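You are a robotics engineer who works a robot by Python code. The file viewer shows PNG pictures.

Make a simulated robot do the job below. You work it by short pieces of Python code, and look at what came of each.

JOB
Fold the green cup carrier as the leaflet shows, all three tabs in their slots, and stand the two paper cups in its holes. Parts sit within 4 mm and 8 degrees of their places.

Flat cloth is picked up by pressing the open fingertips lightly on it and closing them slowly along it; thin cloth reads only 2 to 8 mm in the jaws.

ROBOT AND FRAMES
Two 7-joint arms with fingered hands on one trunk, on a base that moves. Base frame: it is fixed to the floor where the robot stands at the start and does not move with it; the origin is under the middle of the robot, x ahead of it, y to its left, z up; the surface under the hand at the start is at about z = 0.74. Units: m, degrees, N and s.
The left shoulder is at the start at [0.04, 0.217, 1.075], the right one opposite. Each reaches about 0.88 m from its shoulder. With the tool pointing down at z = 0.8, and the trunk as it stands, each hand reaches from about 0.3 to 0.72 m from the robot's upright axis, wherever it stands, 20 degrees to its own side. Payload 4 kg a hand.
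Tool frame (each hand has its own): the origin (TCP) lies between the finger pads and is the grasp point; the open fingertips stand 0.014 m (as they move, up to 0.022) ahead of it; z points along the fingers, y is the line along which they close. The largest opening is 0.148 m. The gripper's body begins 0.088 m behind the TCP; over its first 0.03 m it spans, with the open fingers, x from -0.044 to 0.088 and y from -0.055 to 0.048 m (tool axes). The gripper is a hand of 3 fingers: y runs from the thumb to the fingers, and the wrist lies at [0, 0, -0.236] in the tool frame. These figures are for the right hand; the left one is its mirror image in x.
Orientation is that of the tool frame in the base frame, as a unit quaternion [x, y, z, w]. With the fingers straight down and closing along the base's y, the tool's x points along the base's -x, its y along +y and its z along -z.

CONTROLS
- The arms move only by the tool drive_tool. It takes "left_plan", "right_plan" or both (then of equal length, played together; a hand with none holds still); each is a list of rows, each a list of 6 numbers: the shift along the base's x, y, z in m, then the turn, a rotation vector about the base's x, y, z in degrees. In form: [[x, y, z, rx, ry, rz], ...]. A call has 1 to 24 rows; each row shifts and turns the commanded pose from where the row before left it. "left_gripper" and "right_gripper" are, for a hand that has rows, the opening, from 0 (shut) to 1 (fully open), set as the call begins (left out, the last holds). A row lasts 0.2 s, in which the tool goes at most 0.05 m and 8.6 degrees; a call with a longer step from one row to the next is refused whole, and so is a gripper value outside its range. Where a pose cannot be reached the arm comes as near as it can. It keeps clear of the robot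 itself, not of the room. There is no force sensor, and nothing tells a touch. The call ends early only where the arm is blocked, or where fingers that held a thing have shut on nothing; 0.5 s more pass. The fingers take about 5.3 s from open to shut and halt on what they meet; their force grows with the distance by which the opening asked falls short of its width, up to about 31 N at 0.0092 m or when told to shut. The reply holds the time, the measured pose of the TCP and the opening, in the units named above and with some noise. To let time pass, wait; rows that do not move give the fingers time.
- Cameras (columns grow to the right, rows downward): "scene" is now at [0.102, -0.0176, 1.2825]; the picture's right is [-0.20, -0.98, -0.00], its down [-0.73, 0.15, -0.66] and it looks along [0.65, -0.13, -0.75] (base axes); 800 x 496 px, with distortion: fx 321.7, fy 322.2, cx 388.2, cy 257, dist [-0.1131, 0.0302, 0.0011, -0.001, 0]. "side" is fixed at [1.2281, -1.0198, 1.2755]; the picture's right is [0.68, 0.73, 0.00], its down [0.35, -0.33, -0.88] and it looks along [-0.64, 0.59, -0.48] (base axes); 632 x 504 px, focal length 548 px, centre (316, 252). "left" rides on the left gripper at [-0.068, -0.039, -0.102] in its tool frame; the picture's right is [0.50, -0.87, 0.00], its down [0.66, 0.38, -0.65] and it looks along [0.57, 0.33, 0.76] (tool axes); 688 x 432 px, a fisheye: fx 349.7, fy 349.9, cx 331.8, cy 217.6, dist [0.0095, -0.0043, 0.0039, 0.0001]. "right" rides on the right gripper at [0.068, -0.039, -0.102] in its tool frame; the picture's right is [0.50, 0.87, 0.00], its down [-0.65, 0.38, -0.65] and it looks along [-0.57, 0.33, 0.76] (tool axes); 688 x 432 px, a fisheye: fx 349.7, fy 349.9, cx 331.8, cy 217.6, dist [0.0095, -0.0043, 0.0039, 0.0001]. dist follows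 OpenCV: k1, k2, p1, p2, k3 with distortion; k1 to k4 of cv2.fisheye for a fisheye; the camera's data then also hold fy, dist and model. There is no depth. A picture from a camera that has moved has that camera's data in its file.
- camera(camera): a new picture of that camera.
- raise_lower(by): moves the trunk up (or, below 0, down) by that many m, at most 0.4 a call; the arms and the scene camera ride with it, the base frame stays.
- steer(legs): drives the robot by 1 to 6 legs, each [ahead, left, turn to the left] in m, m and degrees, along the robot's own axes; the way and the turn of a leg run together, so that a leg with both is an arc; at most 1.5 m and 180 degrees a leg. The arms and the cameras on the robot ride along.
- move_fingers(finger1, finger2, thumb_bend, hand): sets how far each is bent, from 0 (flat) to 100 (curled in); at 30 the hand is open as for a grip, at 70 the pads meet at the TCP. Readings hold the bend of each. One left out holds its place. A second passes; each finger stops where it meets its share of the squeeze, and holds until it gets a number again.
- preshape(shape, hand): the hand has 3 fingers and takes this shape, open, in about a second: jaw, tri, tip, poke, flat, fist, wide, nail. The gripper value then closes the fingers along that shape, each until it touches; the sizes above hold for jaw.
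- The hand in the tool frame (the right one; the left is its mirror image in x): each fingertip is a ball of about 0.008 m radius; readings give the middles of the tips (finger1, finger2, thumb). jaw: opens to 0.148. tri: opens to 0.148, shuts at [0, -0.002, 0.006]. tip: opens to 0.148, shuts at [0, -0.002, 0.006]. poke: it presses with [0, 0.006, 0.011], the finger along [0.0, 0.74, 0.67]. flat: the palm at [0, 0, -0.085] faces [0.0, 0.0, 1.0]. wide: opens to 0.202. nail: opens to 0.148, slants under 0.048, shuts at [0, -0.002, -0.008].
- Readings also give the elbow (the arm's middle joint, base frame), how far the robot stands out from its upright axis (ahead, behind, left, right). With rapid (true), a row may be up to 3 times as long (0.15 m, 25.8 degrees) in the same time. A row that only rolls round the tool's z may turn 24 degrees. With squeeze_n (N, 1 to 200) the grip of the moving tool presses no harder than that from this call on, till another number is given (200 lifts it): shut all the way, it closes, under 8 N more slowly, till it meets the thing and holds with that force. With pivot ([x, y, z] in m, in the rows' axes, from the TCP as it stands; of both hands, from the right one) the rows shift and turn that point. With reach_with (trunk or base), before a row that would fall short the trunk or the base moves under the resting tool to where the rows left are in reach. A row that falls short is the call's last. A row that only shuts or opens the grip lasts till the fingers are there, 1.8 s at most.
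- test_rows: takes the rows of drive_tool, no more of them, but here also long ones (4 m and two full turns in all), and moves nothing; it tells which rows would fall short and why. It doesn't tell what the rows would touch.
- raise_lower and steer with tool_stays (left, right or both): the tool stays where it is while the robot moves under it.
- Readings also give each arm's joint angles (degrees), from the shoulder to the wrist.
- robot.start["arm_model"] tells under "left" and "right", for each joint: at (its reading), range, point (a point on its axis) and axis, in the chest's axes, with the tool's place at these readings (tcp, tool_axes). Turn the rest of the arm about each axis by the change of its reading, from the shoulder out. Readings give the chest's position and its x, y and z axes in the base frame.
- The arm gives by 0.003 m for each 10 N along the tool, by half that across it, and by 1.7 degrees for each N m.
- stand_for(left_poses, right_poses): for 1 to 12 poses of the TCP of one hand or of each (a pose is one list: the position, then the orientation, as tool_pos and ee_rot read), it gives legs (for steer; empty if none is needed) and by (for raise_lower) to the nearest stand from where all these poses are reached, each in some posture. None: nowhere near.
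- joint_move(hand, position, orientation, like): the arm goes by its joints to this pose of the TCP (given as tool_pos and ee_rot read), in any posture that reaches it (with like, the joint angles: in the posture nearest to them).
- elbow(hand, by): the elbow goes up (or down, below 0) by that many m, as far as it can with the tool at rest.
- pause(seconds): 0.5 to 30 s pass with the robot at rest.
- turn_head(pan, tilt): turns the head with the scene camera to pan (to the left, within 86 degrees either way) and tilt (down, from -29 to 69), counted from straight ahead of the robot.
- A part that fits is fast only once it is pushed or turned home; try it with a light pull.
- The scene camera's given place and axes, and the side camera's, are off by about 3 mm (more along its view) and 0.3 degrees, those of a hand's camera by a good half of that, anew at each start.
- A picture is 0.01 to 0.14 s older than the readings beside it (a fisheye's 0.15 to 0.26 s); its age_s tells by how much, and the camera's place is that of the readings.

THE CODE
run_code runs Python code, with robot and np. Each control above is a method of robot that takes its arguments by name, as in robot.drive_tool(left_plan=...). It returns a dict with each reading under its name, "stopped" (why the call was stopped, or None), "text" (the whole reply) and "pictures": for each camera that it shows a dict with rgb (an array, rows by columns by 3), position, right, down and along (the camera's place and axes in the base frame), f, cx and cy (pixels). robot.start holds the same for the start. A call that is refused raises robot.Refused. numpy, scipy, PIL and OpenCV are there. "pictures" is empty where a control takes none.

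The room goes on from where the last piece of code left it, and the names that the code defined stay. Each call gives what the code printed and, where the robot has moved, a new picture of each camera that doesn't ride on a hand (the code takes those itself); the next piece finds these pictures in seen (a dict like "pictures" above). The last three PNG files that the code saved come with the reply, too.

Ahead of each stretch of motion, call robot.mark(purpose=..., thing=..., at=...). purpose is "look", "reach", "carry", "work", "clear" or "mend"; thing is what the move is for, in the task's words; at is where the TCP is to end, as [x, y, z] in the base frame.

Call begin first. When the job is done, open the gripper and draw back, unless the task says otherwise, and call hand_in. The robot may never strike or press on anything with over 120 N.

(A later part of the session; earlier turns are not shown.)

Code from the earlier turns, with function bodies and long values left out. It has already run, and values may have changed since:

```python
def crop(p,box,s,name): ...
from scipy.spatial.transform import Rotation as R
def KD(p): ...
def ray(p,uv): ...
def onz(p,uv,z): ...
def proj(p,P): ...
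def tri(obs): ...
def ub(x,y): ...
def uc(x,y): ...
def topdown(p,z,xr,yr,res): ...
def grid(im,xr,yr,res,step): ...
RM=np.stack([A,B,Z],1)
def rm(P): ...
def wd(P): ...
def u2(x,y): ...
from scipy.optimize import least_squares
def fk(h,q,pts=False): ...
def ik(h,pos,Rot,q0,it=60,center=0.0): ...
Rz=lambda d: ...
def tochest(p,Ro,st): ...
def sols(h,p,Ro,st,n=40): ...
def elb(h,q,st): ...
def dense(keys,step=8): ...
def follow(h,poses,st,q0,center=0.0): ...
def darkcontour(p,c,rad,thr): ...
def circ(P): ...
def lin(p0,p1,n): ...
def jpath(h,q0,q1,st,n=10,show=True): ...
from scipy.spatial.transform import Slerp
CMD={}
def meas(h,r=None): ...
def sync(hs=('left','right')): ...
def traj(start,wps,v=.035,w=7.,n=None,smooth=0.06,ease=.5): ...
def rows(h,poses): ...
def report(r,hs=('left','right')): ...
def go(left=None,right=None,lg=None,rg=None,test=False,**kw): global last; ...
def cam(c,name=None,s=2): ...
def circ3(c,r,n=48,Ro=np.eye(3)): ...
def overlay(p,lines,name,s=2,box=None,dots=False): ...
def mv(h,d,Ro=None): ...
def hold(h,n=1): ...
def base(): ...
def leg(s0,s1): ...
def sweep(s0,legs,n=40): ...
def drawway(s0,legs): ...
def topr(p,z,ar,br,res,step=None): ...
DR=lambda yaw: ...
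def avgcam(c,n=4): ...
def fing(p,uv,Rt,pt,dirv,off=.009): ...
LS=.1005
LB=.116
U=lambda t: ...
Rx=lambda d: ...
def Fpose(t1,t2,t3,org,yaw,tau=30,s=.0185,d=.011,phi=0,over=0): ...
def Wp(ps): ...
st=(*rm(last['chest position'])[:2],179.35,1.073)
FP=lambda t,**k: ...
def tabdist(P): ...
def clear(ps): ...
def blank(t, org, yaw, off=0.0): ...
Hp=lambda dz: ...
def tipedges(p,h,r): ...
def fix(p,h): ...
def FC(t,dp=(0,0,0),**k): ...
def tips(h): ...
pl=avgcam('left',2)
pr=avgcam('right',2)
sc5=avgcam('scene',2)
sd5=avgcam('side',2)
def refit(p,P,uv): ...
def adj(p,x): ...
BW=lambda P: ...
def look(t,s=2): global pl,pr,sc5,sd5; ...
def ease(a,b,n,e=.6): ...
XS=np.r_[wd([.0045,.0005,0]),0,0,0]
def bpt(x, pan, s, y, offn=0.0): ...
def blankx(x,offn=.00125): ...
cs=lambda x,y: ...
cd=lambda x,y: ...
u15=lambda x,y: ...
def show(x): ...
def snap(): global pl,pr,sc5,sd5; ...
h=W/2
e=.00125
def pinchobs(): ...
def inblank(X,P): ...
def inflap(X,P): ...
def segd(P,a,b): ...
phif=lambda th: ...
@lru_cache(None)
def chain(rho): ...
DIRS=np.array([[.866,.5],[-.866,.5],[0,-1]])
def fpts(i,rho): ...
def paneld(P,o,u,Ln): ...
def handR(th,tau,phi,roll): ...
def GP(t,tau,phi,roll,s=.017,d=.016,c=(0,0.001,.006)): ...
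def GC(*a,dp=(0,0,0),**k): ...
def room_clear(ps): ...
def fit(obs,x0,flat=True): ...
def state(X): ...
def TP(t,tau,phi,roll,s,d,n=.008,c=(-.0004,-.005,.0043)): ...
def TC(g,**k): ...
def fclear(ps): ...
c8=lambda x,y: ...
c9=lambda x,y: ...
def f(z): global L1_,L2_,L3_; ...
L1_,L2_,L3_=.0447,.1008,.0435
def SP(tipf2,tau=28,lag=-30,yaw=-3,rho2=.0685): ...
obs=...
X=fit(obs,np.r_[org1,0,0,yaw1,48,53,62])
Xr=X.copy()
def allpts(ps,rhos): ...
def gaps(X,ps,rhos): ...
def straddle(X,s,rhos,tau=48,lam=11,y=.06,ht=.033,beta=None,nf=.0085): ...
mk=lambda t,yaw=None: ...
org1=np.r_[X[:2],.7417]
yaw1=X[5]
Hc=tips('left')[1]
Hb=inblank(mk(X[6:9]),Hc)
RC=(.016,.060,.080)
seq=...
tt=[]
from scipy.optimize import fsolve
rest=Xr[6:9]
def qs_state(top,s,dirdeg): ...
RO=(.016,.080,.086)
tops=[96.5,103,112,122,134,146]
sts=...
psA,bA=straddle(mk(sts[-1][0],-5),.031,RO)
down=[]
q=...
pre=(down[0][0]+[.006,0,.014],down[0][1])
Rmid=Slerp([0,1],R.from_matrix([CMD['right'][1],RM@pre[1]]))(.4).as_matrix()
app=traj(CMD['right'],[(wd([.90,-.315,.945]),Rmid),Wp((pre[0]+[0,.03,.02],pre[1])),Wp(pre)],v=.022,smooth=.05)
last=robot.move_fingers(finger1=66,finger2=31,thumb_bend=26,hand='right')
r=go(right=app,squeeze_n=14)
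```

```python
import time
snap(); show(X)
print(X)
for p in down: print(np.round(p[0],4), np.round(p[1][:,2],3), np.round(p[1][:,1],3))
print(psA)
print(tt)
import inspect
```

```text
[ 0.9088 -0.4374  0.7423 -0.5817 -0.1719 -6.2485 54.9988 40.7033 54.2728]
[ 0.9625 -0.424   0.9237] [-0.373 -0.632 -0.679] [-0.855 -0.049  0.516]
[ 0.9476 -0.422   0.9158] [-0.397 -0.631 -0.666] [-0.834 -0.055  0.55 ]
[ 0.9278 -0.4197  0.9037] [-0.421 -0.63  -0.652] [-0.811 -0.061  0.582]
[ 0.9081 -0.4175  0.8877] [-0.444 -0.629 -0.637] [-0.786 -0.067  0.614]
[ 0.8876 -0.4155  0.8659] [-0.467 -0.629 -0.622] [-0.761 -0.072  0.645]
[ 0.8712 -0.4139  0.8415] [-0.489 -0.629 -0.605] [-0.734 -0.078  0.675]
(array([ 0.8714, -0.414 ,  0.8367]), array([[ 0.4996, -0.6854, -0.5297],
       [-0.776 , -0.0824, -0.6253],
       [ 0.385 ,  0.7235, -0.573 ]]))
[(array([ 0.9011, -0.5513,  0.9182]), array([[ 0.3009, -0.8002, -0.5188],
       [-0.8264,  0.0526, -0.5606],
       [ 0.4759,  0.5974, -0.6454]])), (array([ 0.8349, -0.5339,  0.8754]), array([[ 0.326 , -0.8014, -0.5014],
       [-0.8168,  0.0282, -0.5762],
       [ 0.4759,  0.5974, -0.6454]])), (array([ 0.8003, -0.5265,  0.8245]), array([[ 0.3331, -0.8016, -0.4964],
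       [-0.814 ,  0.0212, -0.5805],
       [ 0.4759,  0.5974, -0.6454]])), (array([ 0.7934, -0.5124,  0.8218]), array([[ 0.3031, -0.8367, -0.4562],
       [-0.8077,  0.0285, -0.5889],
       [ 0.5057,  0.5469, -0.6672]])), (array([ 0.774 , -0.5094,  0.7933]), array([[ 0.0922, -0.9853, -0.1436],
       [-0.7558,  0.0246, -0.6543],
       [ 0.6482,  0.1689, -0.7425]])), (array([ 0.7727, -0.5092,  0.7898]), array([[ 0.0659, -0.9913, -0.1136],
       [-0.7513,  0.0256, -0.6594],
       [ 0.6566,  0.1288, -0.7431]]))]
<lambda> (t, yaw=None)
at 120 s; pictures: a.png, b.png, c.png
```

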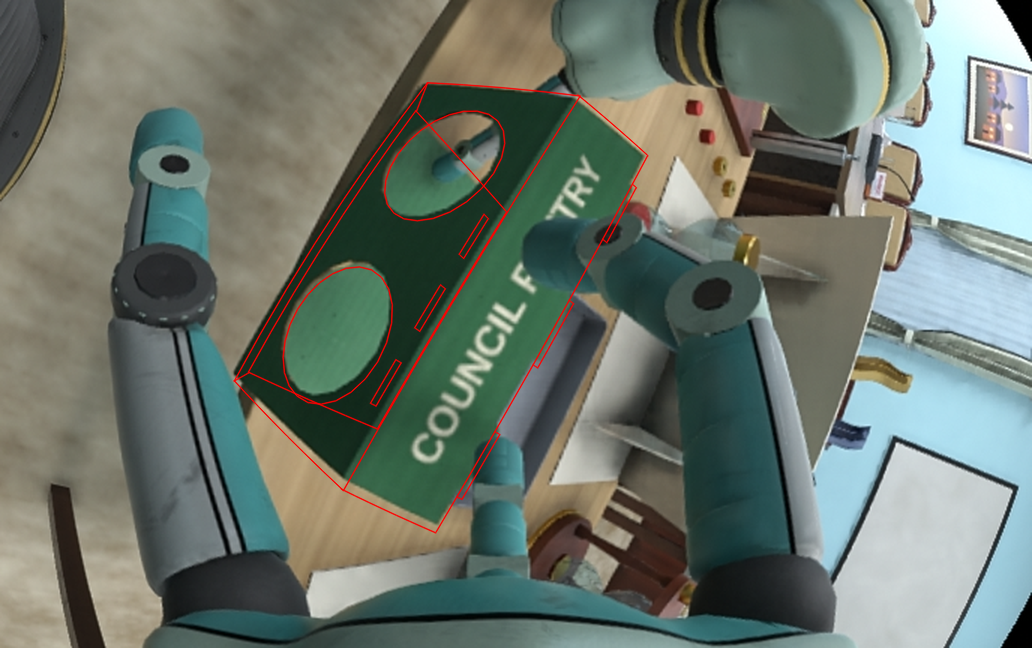

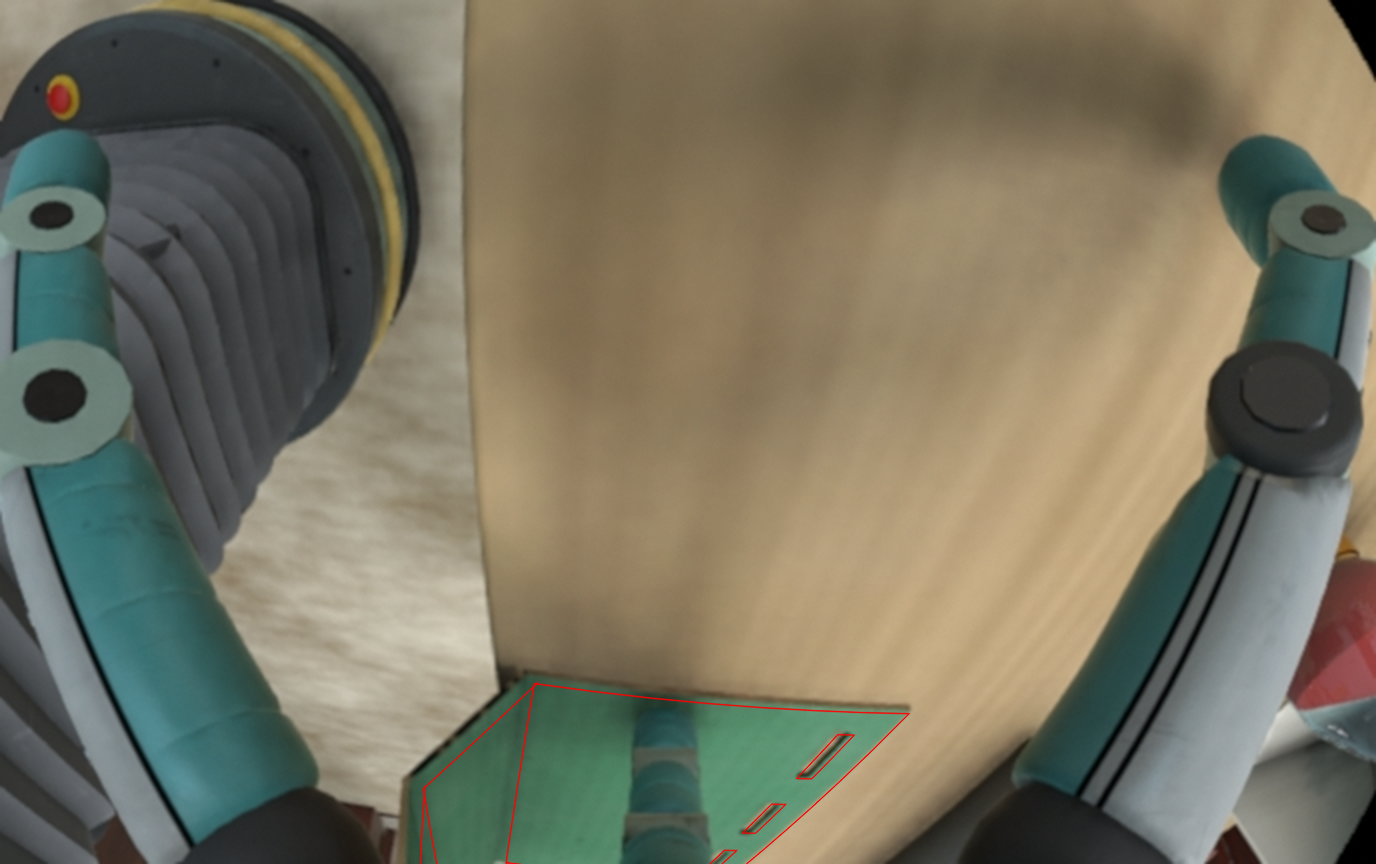

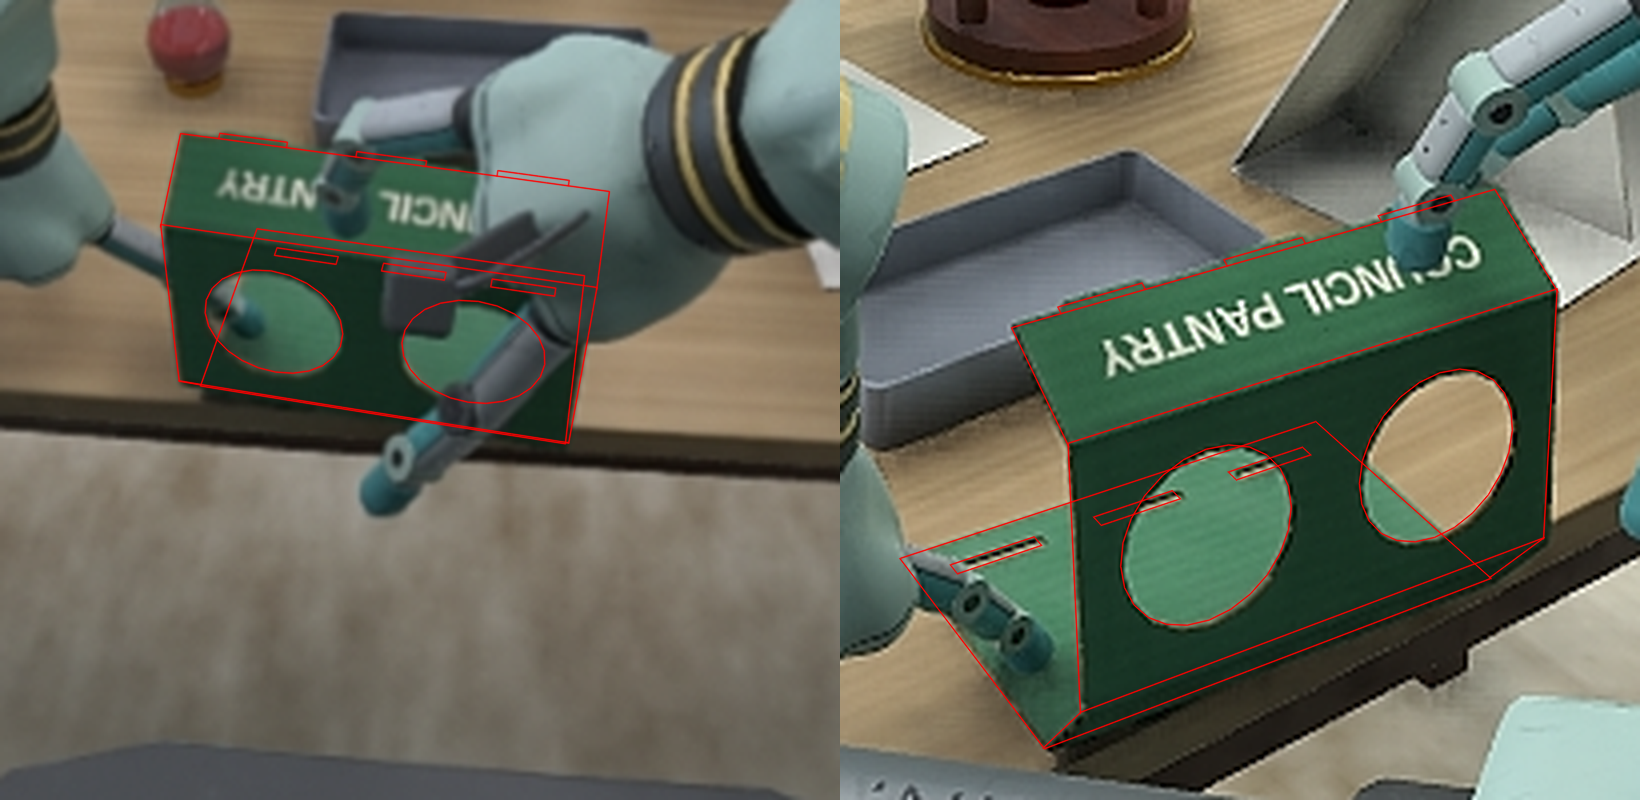

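```python
print(rest, RO, RC)
cur=(rm(meas('right')[0]),RM.T@meas('right')[1])
print(gaps(X,cur,(.016,.080,.091)))
print(tips('right'))
print(last['right_fingertips'], last['right_bend'])
for p in down+[psA]:
    tp=np.c_[DIRS*np.array((.016,.080,.091))[:,None],[.006]*3]
    print((p[0]+tp@p[1].T).round(4).tolist())
for top in np.linspace(95.7,146,6):
    for d in (230,250,270):
        t=qs_state(top,.036,d); Xk=mk(t)
        print(round(top),d,t.round(1),bpt(Xk,3,.036,.06,-.0085).round(4), 'hinge2',bpt(Xk,2,0,.06).round(4))
```

```text
[54.9988 40.7033 54.2728] (0.016, 0.08, 0.086) (0.016, 0.06, 0.08)
 68.2(p2,pt35,tip 68.2, link 89.3)  13.4(p3,pt35,tip 13.4, link 32.5) 108.8(p2,pt29,tip 109.3, link 109.1)
[[ 0.9659 -0.441   0.9443]
 [ 0.9074 -0.3793  0.9179]
 [ 1.0456 -0.4237  0.8875]]
[[0.0138, 0.0071, 0.0059], [-0.0689, 0.0401, 0.0064], [-0.0002, -0.0913, 0.0042]] [66.0, 31.0, 30.0]
[[0.9584, -0.4389, 0.931], [0.9011, -0.3762, 0.904], [1.0381, -0.4233, 0.8726]]
[[0.9438, -0.437, 0.9232], [0.8853, -0.3744, 0.8989], [1.0211, -0.4208, 0.8618]]
[[0.9244, -0.4347, 0.9112], [0.8647, -0.3723, 0.8895], [0.9991, -0.4179, 0.8468]]
[[0.9051, -0.4326, 0.8952], [0.8442, -0.3703, 0.8762], [0.977, -0.4152, 0.828]]
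[[0.885, -0.4305, 0.8735], [0.8232, -0.3685, 0.8571], [0.9541, -0.4126, 0.8035]]
[[0.8689, -0.4291, 0.8491], [0.8062, -0.3673, 0.8355], [0.9351, -0.4106, 0.7765]]
[[0.8697, -0.4291, 0.8444], [0.8062, -0.3673, 0.8355], [0.9306, -0.4102, 0.7674]]
96 230 [55.  40.7 54.3] [ 0.9041 -0.3765  0.904 ] hinge2 [ 0.9408 -0.3805  0.7783]
96 250 [55.  40.7 54.3] [ 0.9041 -0.3765  0.904 ] hinge2 [ 0.9408 -0.3805  0.7783]
96 270 [55.  40.7 54.3] [ 0.9041 -0.3765  0.904 ] hinge2 [ 0.9408 -0.3805  0.7783]
106 230 [60.2 45.6 55.7] [ 0.8789 -0.3738  0.897 ] hinge2 [ 0.9374 -0.3802  0.7805]
106 250 [59.8 46.  56.3] [ 0.879  -0.3738  0.8965] hinge2 [ 0.9376 -0.3802  0.7803]
106 270 [58.9 46.9 57.7] [ 0.8791 -0.3738  0.8954] hinge2 [ 0.9383 -0.3802  0.78  ]
116 230 [65.5 50.3 56.7] [ 0.8557 -0.3712  0.8863] hinge2 [ 0.9337 -0.3797  0.7824]
116 250 [64.9 51.  57.6] [ 0.8559 -0.3712  0.8855] hinge2 [ 0.9342 -0.3798  0.7822]
116 270 [63.6 52.2 59.4] [ 0.8564 -0.3713  0.8839] hinge2 [ 0.935  -0.3799  0.7817]
126 230 [71.  54.9 57.3] [ 0.8348 -0.3689  0.8721] hinge2 [ 0.9298 -0.3793  0.784 ]
126 250 [70.1 55.8 58.5] [ 0.8354 -0.369   0.8711] hinge2 [ 0.9304 -0.3794  0.7837]
126 270 [68.7 57.2 60.5] [ 0.8362 -0.3691  0.8695] hinge2 [ 0.9315 -0.3795  0.7833]
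136 230 [76.6 59.3 57.5] [ 0.8168 -0.3669  0.8552] hinge2 [ 0.9256 -0.3789  0.7852]
136 250 [75.5 60.5 59.1] [ 0.8177 -0.367   0.854 ] hinge2 [ 0.9264 -0.379   0.785 ]
136 270 [73.9 62.1 61.2] [ 0.8189 -0.3672  0.8523] hinge2 [ 0.9276 -0.3791  0.7846]
146 230 [82.5 63.5 57.4] [ 0.8018 -0.3653  0.8359] hinge2 [ 0.9211 -0.3784  0.786 ]
146 250 [81.  65.  59.3] [ 0.8032 -0.3655  0.8345] hinge2 [ 0.9222 -0.3785  0.7858]
146 270 [79.2 66.8 61.5] [ 0.8049 -0.3656  0.8329] hinge2 [ 0.9236 -0.3786  0.7856]
at 120 s; pictures: none, as the robot has not moved
```

```python
off=rm(meas('right')[0]-CMD['right'][0]); print(off)
robot.mark(purpose='work',thing='green cup carrier',at=wd(down[4][0]).tolist())
wps=[Wp((p[0]-off,p[1])) for p in down[:5]]
go(right=traj(CMD['right'],wps,v=.012,w=4))
snap()
t=qs_state(134,.036,262);Xg=mk(t,-5.6)
show(Xg);state(Xg);print(tips('right'))
```

```text
[ 0.0006 -0.0022 -0.0002]
t 123.0 stopped: None
right room [ 0.8875 -0.4133  0.8647] err mm [ 0.5 -0.  -1.4] deg [-0.1  0.  -0.2] w 0.0851 [66.0, 30.0, 30.0] q [108.7, 26.1, -127.5, 121.6, 29.1, -34.2, 134.4]
[-0.0368  0.0891 -0.0059]
[ 0.0333  0.0313 -0.0062]
[-0.0853  0.0637  0.0771]
thumb-top gap 0.02824101857875746 tab tip [-0.102  -0.      0.1042]
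[[ 0.8855 -0.4282  0.8718]
 [ 0.8234 -0.3641  0.855 ]
 [ 0.9549 -0.4095  0.8031]]
at 123 s; pictures: scene, side, a.png, b.png, c.png
```

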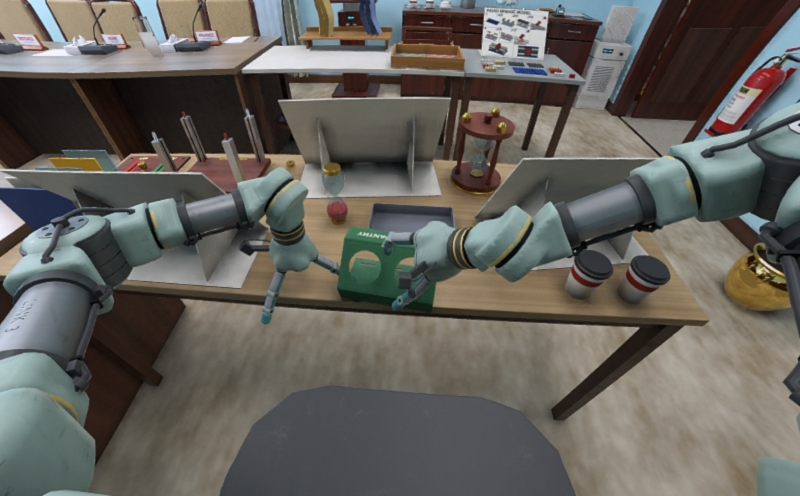

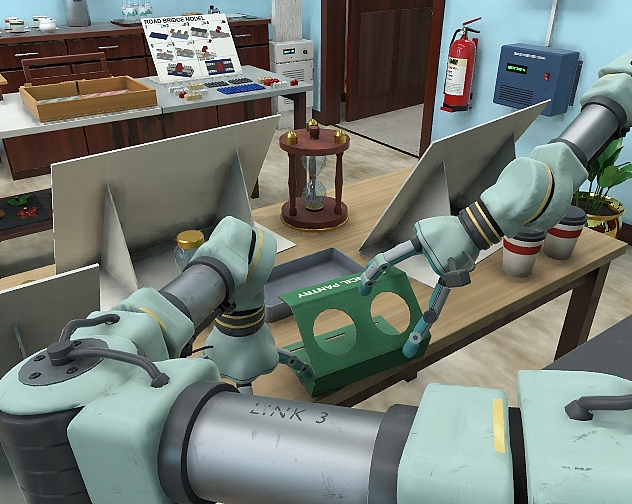

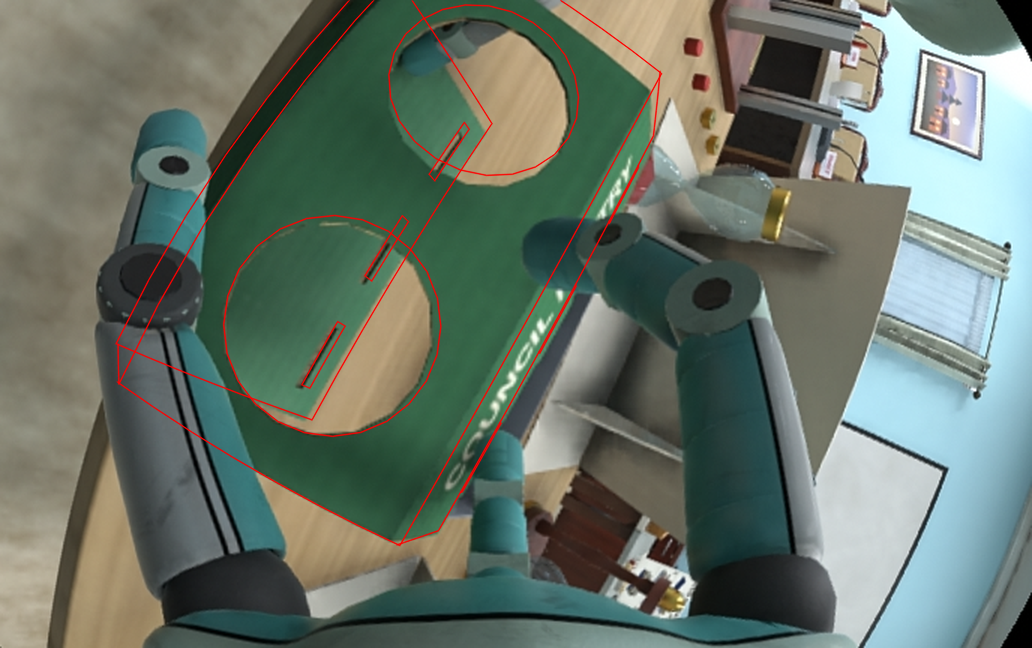

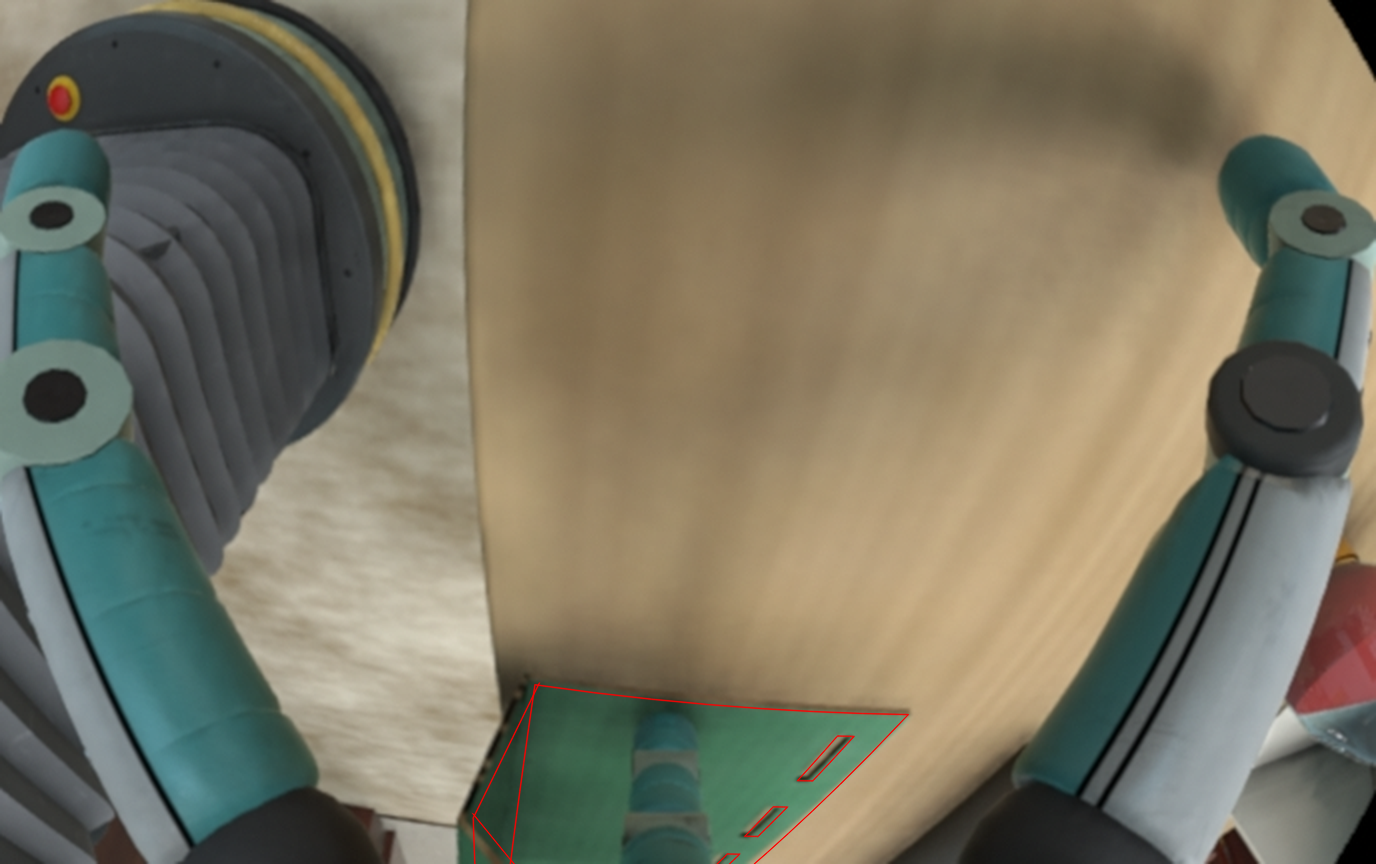

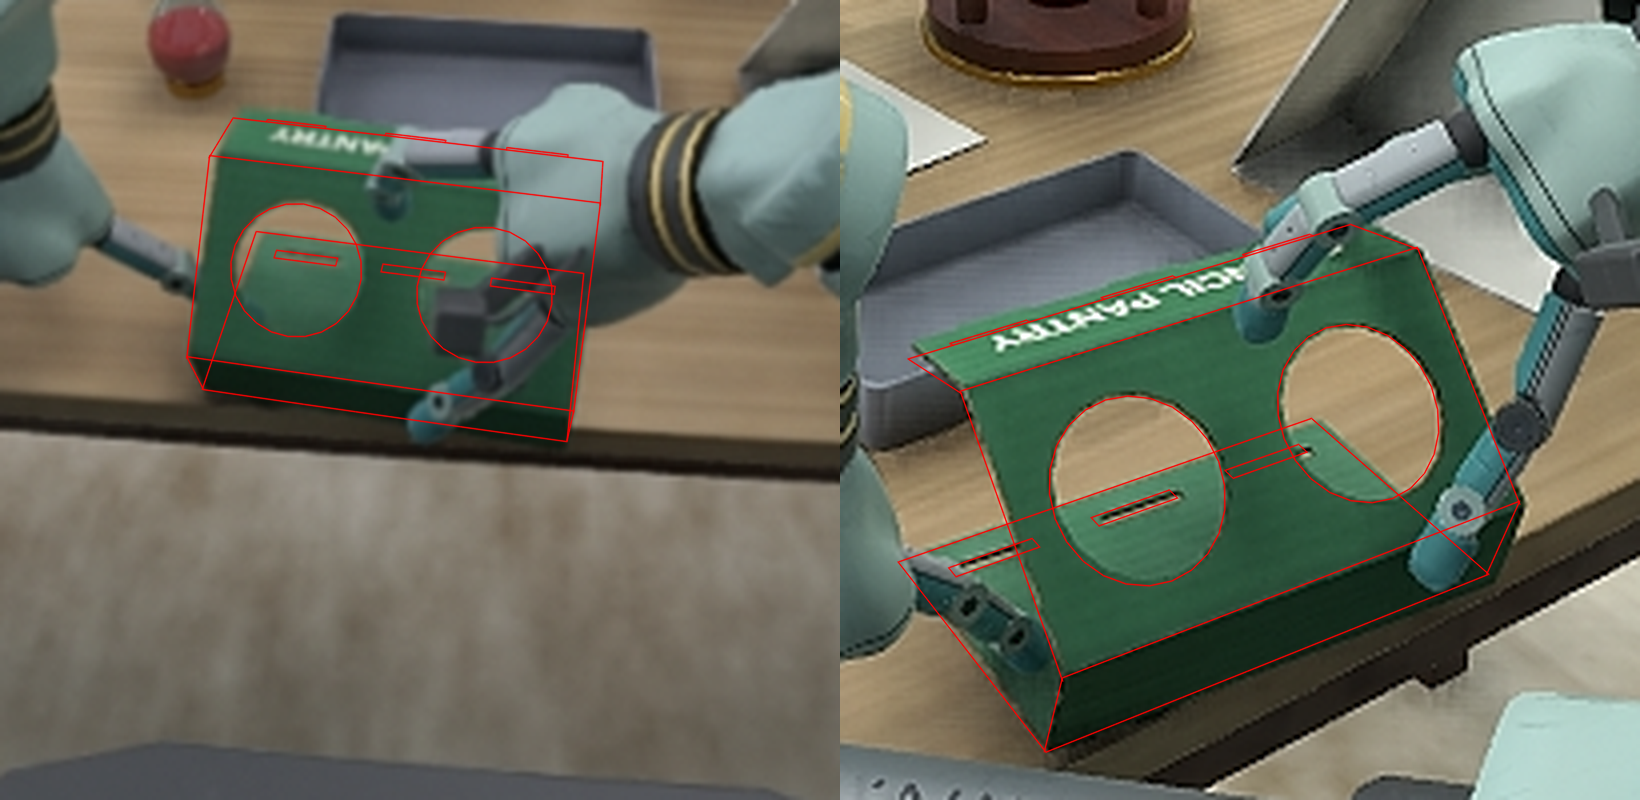

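```python
obs=[(pr,(3,0,h,-e),u15(398,541)),(pr,(3,L3_,h,-e),u15(436,528)),(pr,(3,0,-h,-e),u15(650,92)),
(sd5,(3,0,-h,-e),cd(964,391)),(sd5,(3,L3_,-h,-e),cd(912,345)),(sd5,(2,0,-h,-e),cd(1062,680)),(sd5,(1,0,-h,-e),cd(1047,750)),(sd5,(3,0,h,-e),cd(1420,250)),
(sc5,(3,L3_,-h,-e),cs(243,107)),(sc5,(3,0,-h,-e),cs(217,155)),(pl,(0,-LB,-h,e),u2(908,712)),(pr,(0,-LB,h,e),u15(317,418)),(sd5,(0,-LB,h,e),cd(1318,420))]
X=fit(obs,Xg,flat=False);state(X)
cur=(rm(meas('right')[0]),RM.T@meas('right')[1]);print(gaps(X,cur,(.016,.082,.091)),last['right_fingertips'])
for t in [(79,67,58),(82,68,60),(82,66,75),(84,68,96)]:
    Xk=mk(t,-5.5);print(t,gaps(Xk,psA,(.016,.080,.091)));print('   ',gaps(Xk,psA,RC),inflap(Xk,psA[0]+psA[1]@np.r_[DIRS[1]*.06,.006]),inflap(Xk,psA[0]+psA[1]@np.r_[DIRS[1]*.08,.006]))
```

```text
fit [ 0.906  -0.435   0.7404 -0.2575 -0.6751 -6.3386 70.7215 66.3438 51.9236] res mm [-2.5  1.   0.7  3.2  0.6 -2.2 -1.3 -0.4 -1.7  0.5  1.6 -0.6 -0.1  0.6 -1.2  0.9 -0.1  1.2  0.8 -0.4  0.9  0.4 -5.5  2.2 -1.   0.4]
[-0.0422  0.0916 -0.0144]
[ 0.0283  0.0346 -0.0096]
[-0.0967  0.0651  0.0644]
thumb-top gap 0.029455933325320913 tab tip [-0.1045 -0.      0.1037]
 32.8(p2,pt35,tip 32.8, link 53.6)   1.4(p3,pt35,tip  1.4, link 12.4)  29.1(p1,pt35,tip 29.1, link 42.3) [[0.0138, 0.0071, 0.0059], [-0.0712, 0.0391, 0.0051], [-0.0002, -0.0913, 0.0042]]
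(79, 67, 58)  13.1(p2,pt35,tip 13.1, link 35.4)  -1.8(p3,pt35,tip -1.8, link  3.7)   3.9(p1,pt27,tip  5.3, link  5.0)
     13.1(p2,pt35,tip 13.1, link 35.4)  -9.1(p3,pt35,tip -9.1, link  0.6)  -3.1(p1,pt35,tip -3.1, link  3.4) [ 0.0175  0.0471 -0.0001] [ 0.0325  0.0361 -0.0074]
(82, 68, 60)  18.9(p2,pt35,tip 18.9, link 41.3)   3.4(p3,pt35,tip  3.4, link  7.0)   6.2(p1,pt27,tip  7.0, link  7.1)
     18.9(p2,pt35,tip 18.9, link 41.3)  -5.5(p3,pt35,tip -5.5, link  3.3)  -1.3(p1,pt35,tip -1.3, link  5.3) [ 0.0094  0.0471 -0.0038] [ 0.0235  0.0361 -0.0126]
(82, 66, 75)  16.5(p2,pt35,tip 16.5, link 38.9)   6.0(p2,pt21,tip  7.4, link  6.0)   6.2(p1,pt27,tip  7.0, link  7.1)
     16.5(p2,pt35,tip 16.5, link 38.9)  -4.4(p3,pt35,tip -4.4, link  1.9)  -1.3(p1,pt35,tip -1.3, link  5.3) [ 0.0117  0.0471 -0.0048] [ 0.0235  0.0361 -0.0166]
(84, 68, 96)  21.8(p2,pt35,tip 21.8, link 44.3)   7.7(p2,pt26,tip 13.2, link  7.8)   7.8(p1,pt27,tip  8.1, link  8.6)
     21.8(p2,pt35,tip 21.8, link 44.3)  -2.4(p3,pt35,tip -2.4, link  4.9)  -0.1(p1,pt35,tip -0.1, link  6.7) [ 0.0012  0.0471 -0.0068] [ 0.0069  0.0361 -0.0225]
at 123 s; pictures: none, as the robot has not moved
```

```python
pr=avgcam('right',4);sd5=adj(avgcam('side',4),XS)
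crop(pr,(250,250,410,400),7,'a.png');crop(sd5,(350,225,440,305),12,'b.png')
print(chain(0.08), chain(0.06), chain(.016))
print([inflap(X,P).round(4) for P in allpts(cur,(.016,.082,.091))[1][[0,11,17,23,29,35]]])
```

```text
[[ 0.038  -0.087 ]
 [ 0.0639 -0.0466]
 [ 0.0751 -0.016 ]
 [ 0.08    0.006 ]] [[ 0.038  -0.087 ]
 [ 0.0659 -0.048 ]
 [ 0.067  -0.0154]
 [ 0.06    0.006 ]] [[ 0.038  -0.087 ]
 [ 0.0455 -0.0396]
 [ 0.0319 -0.01  ]
 [ 0.016   0.006 ]]
[array([-0.0529, -0.0029, -0.0581]), array([-0.0126,  0.0126, -0.037 ]), array([-0.001 ,  0.0185, -0.03  ]), array([ 0.013 ,  0.0257, -0.0216]), array([ 0.0207,  0.0302, -0.0166]), array([ 0.0299,  0.0357, -0.0106])]
at 123 s; pictures: a.png, b.png
```

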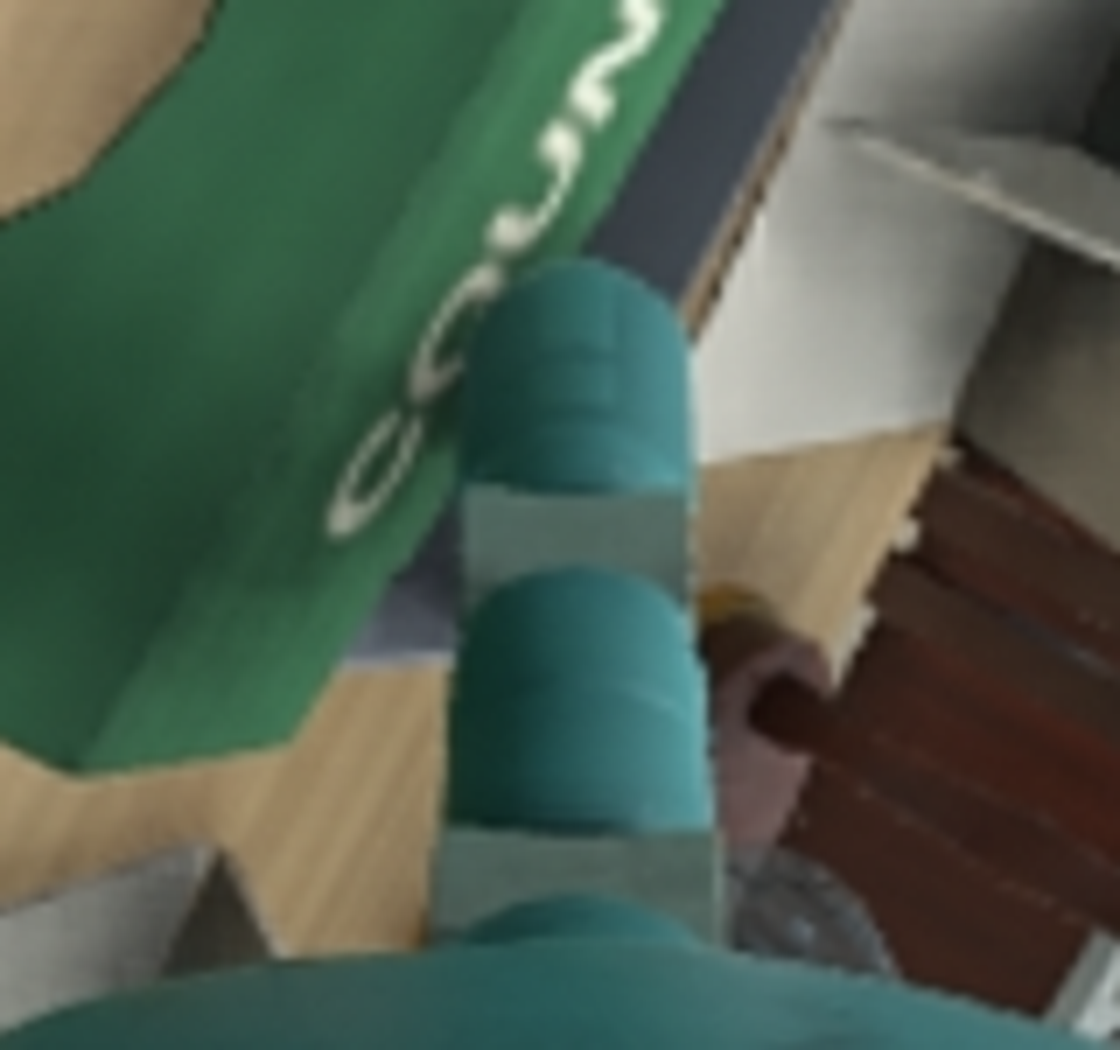

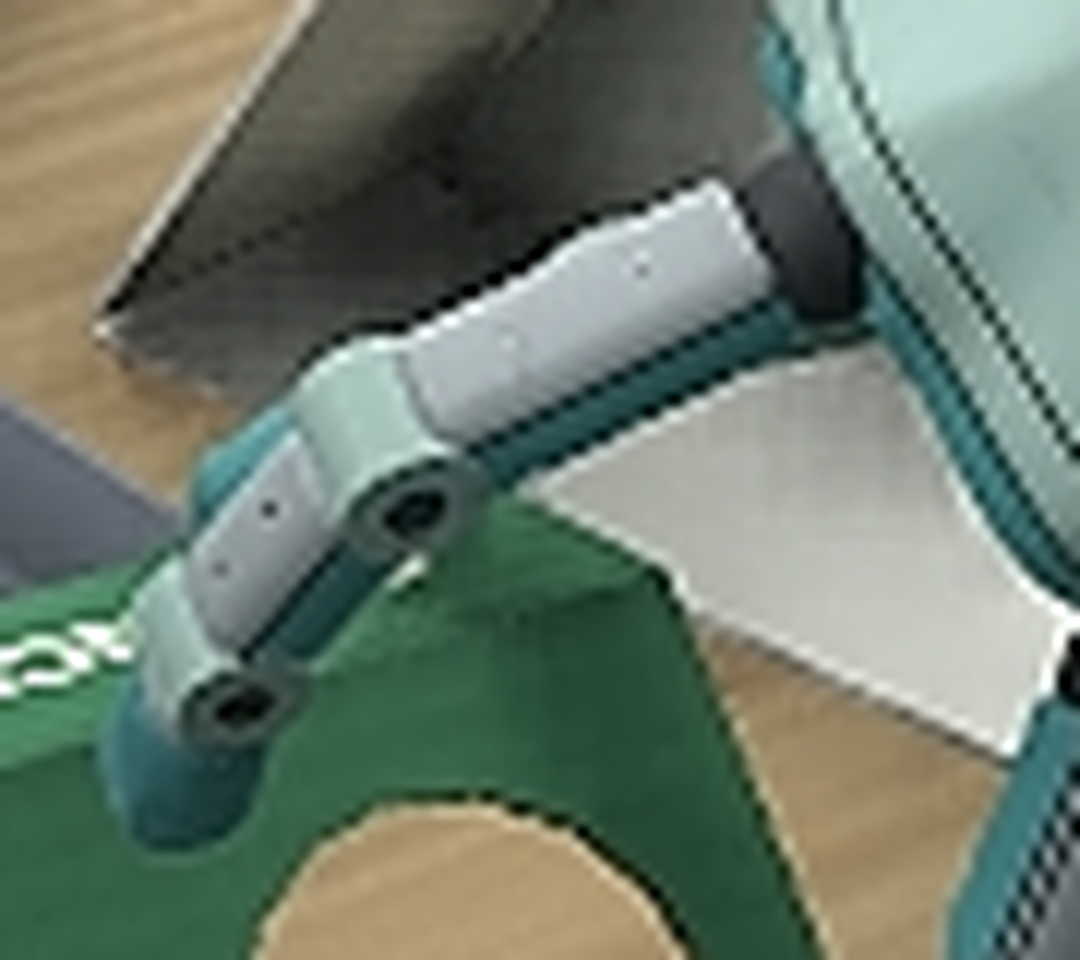

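```python
def fit2(obs,x0,wt=(1000,1000,3000,3,3,.3,.01,.01,.01)):
    wt=np.array(wt)
    def f(x):return np.r_[np.concatenate([(proj(p,wd(bpt(x,*m)))[0]-uv)*np.linalg.norm(wd(bpt(x0,*m))-p['position'])/p['f']*1000 for p,m,uv in obs]),(x-x0)*wt]
    s=least_squares(f,x0,loss='soft_l1',x_scale=[.001]*3+[1]*6);print('fit',s.x,'res mm',s.fun[:-9].round(1));return s.x
obs2=obs+[(pl,(2,0,-h,-e),u2(459,822)),(pl,(1,0,-h,-e),u2(527,680)),(sc5,(2,0,-h,-e),cs(190,357)),(sd5,(2,0,h,-e),cd(1524,503))]
X=fit2(obs2,np.r_[Xr[:6],74,60,55]);show(X);state(X)
```

```text
fit [ 0.9084 -0.4362  0.7422 -0.5563 -0.2727 -6.041  72.7495 66.5019 50.5911] res mm [-2.   0.   1.   1.8  1.2 -2.5 -2.  -0.5 -2.7  0.7  1.9 -1.3  0.5  1.1 -2.6  1.1 -1.   1.   0.2 -0.9 -0.3  2.2 -5.   1.3 -1.   0.1  1.2  0.6  1.2
  1.2 -1.8  0.2  1.4  0.8]
[-0.0431  0.0912 -0.0141]
[ 0.0271  0.0338 -0.0102]
[-0.0971  0.0646  0.065 ]
thumb-top gap 0.027332680560148093 tab tip [-0.1084 -0.      0.1006]
at 123 s; pictures: a.png, b.png, c.png
```

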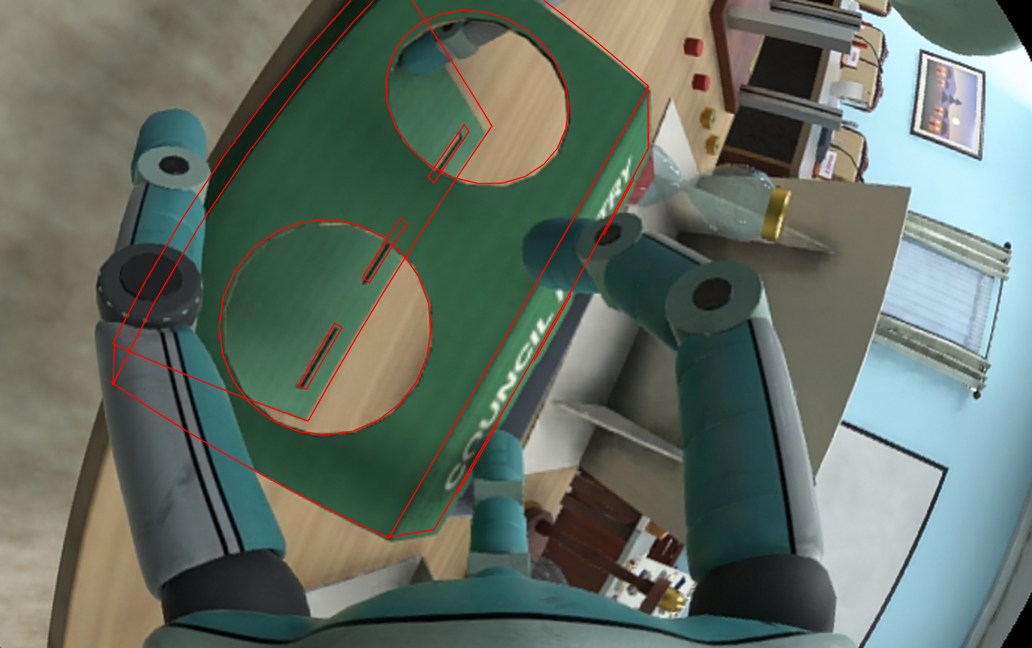

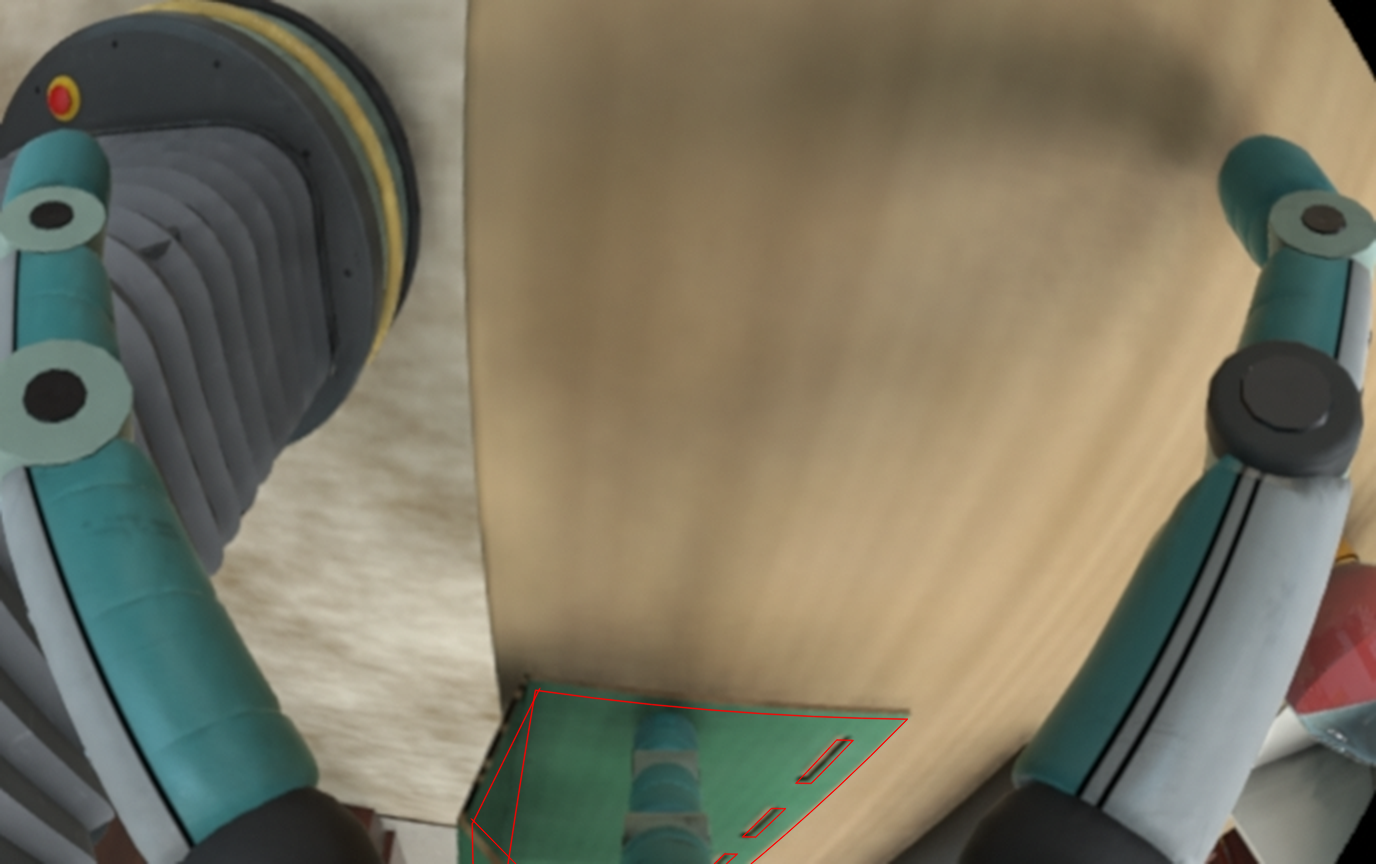

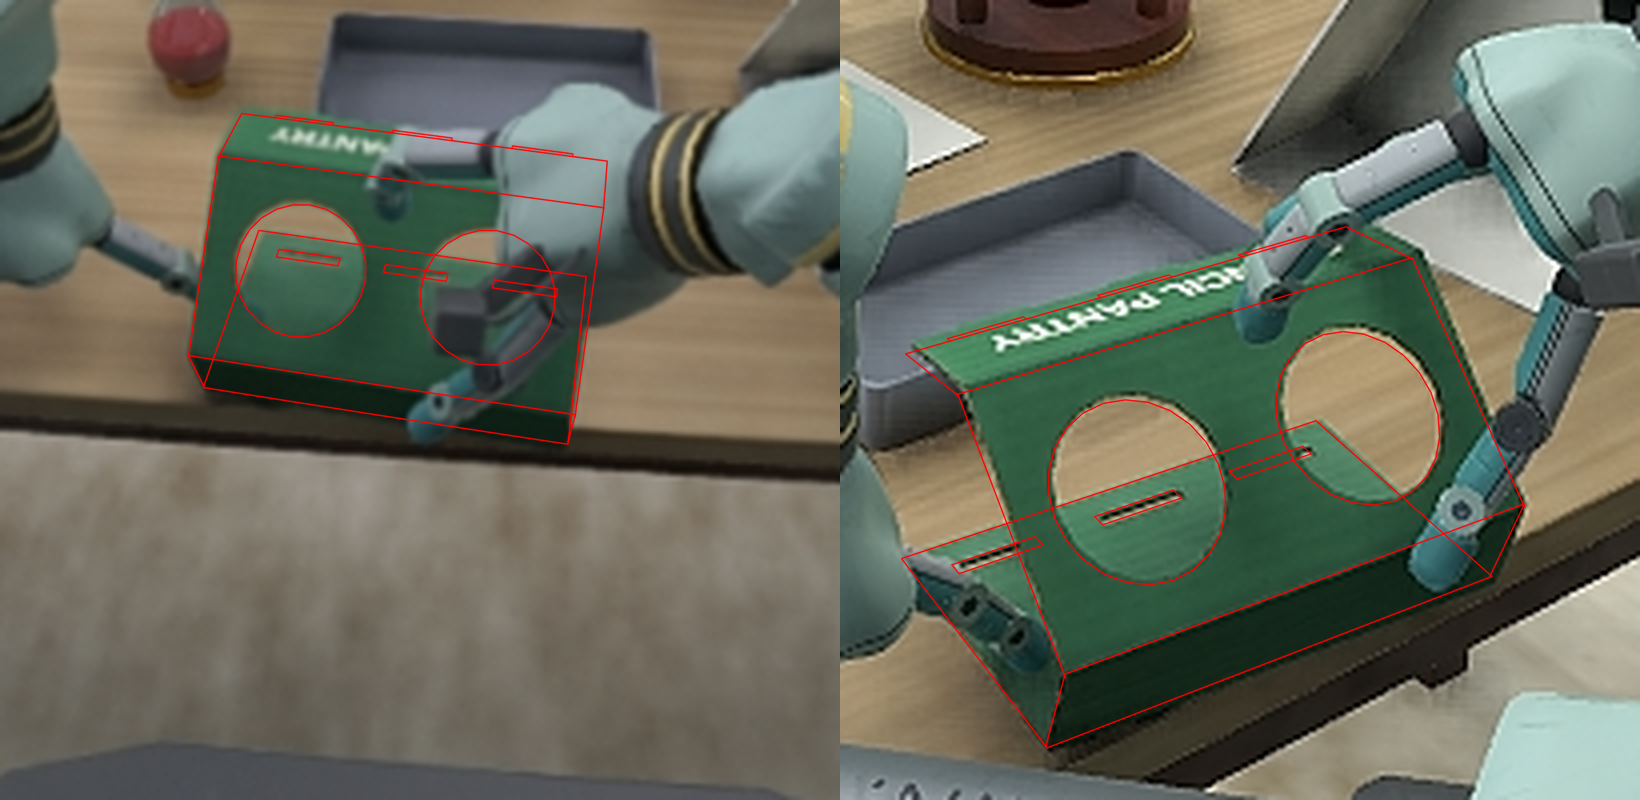

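```python
def solve12(X,P,s,t3,nf=.0098):
    def f(v):
        Xk=np.r_[X[:6],v,t3];q=inflap(Xk,P);return [q[0]-s,q[2]+nf]
    return np.r_[X[:6],fsolve(f,X[6:8]),t3]
cur=(rm(meas('right')[0]),RM.T@meas('right')[1])
f2t=np.array(last['right_fingertips'][1])
sh=np.array([-.001,.003,-.001])
path=traj(cur,[(down[5][0]+sh,down[5][1]),(psA[0]+sh,psA[1])],n=8,ease=0)
for s_,t3_ in ((.027,52),(.031,54),(.026,58)):
    print(s_,t3_)
    for p in path:
        Xk=solve12(X,p[0]+p[1]@f2t,s_,t3_);th_=inblank(Xk,p[0]+p[1]@[0,-.0913,.0042])
        print(Xk[6:].round(0),gaps(Xk,p,(.016,.082,.091)),'thumb ht %.4f'%(th_@U(Xk[6])))
```

```text
0.027 52
[75. 67. 52.]  30.5(p2,pt35,tip 30.5, link 51.9)   1.7(p3,pt35,tip  1.7, link 11.4)  21.4(p1,pt35,tip 21.4, link 34.1) thumb ht 0.0640
[76. 68. 52.]  28.2(p2,pt35,tip 28.2, link 49.9)   1.8(p3,pt35,tip  1.8, link 10.5)  16.1(p1,pt35,tip 16.1, link 27.7) thumb ht 0.0570
[78. 69. 52.]  25.8(p2,pt35,tip 25.8, link 47.8)   1.8(p3,pt35,tip  1.8, link  9.6)  11.7(p1,pt35,tip 11.7, link 21.4) thumb ht 0.0500
[80. 69. 52.]  23.4(p2,pt35,tip 23.4, link 45.6)   1.9(p3,pt35,tip  1.9, link  8.8)   8.8(p1,pt34,tip  9.0, link 15.5) thumb ht 0.0431
[81. 69. 52.]  21.3(p2,pt35,tip 21.3, link 43.6)   1.9(p3,pt35,tip  1.9, link  8.1)   6.9(p1,pt31,tip  7.7, link 11.0) thumb ht 0.0374
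[82. 69. 52.]  19.9(p2,pt35,tip 19.9, link 42.3)   2.0(p3,pt35,tip  2.0, link  7.6)   5.7(p1,pt29,tip  6.7, link  8.4) thumb ht 0.0338
[82. 69. 52.]  18.8(p2,pt35,tip 18.8, link 41.2)   2.0(p3,pt35,tip  2.0, link  7.2)   4.8(p1,pt28,tip  5.8, link  6.3) thumb ht 0.0308
[82. 69. 52.]  17.6(p2,pt35,tip 17.6, link 40.0)   2.0(p3,pt35,tip  2.0, link  6.8)   3.9(p1,pt26,tip  4.9, link  4.6) thumb ht 0.0278
0.031 54
[72. 68. 54.]  27.4(p2,pt35,tip 27.4, link 48.7)   1.7(p3,pt35,tip  1.7, link 11.2)  19.8(p1,pt35,tip 19.8, link 33.1) thumb ht 0.0652
[73. 69. 54.]  25.3(p2,pt35,tip 25.3, link 46.8)   1.8(p3,pt35,tip  1.8, link 10.3)  14.2(p1,pt35,tip 14.2, link 26.8) thumb ht 0.0582
[75. 70. 54.]  23.0(p2,pt35,tip 23.0, link 44.8)   1.8(p3,pt35,tip  1.8, link  9.5)   9.5(p1,pt35,tip  9.5, link 20.4) thumb ht 0.0511
[77. 71. 54.]  20.6(p2,pt35,tip 20.6, link 42.7)   1.9(p3,pt35,tip  1.9, link  8.6)   6.5(p1,pt34,tip  6.6, link 14.2) thumb ht 0.0440
[78. 71. 54.]  18.6(p2,pt35,tip 18.6, link 40.8)   1.9(p3,pt35,tip  1.9, link  7.9)   4.5(p1,pt31,tip  5.5, link  9.4) thumb ht 0.0383
[78. 71. 54.]  17.2(p2,pt35,tip 17.2, link 39.6)   2.0(p3,pt35,tip  2.0, link  7.4)   3.4(p1,pt29,tip  4.8, link  6.6) thumb ht 0.0347
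[78. 71. 54.]  16.1(p2,pt35,tip 16.1, link 38.5)   2.0(p3,pt35,tip  2.0, link  7.0)   2.4(p1,pt28,tip  4.0, link  4.3) thumb ht 0.0316
[78. 71. 54.]  14.9(p2,pt35,tip 14.9, link 37.4)   2.0(p3,pt35,tip  2.0, link  6.6)   1.6(p1,pt26,tip  3.3, link  2.4) thumb ht 0.0286
0.026 58
[77. 63. 58.]  29.7(p2,pt35,tip 29.7, link 51.0)   1.8(p3,pt35,tip  1.8, link 10.0)  23.0(p1,pt35,tip 23.0, link 35.0) thumb ht 0.0629
[79. 64. 58.]  27.5(p2,pt35,tip 27.5, link 49.1)   1.9(p3,pt35,tip  1.9, link  9.1)  17.8(p1,pt35,tip 17.8, link 28.7) thumb ht 0.0559
[80. 65. 58.]  25.2(p2,pt35,tip 25.2, link 47.1)   1.9(p3,pt35,tip  1.9, link  8.1)  13.7(p1,pt35,tip 13.7, link 22.6) thumb ht 0.0490
[82. 65. 58.]  22.7(p2,pt35,tip 22.7, link 44.9)   2.0(p3,pt35,tip  2.0, link  7.2)  10.9(p1,pt33,tip 11.1, link 16.9) thumb ht 0.0421
[84. 65. 58.]  20.7(p2,pt35,tip 20.7, link 43.0)   2.0(p3,pt35,tip  2.0, link  6.5)   9.0(p1,pt31,tip  9.5, link 12.6) thumb ht 0.0365
[84. 65. 58.]  19.4(p2,pt35,tip 19.4, link 41.7)   2.1(p3,pt35,tip  2.1, link  6.0)   7.8(p1,pt29,tip  8.4, link 10.1) thumb ht 0.0330
[84. 65. 58.]  18.2(p2,pt35,tip 18.2, link 40.6)   2.1(p3,pt35,tip  2.1, link  5.6)   6.9(p1,pt28,tip  7.4, link  8.2) thumb ht 0.0300
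[84. 65. 58.]  17.1(p2,pt35,tip 17.1, link 39.5)   2.1(p3,pt35,tip  2.1, link  5.2)   6.0(p1,pt26,tip  6.3, link  6.6) thumb ht 0.0271
at 123 s; pictures: none, as the robot has not moved
```

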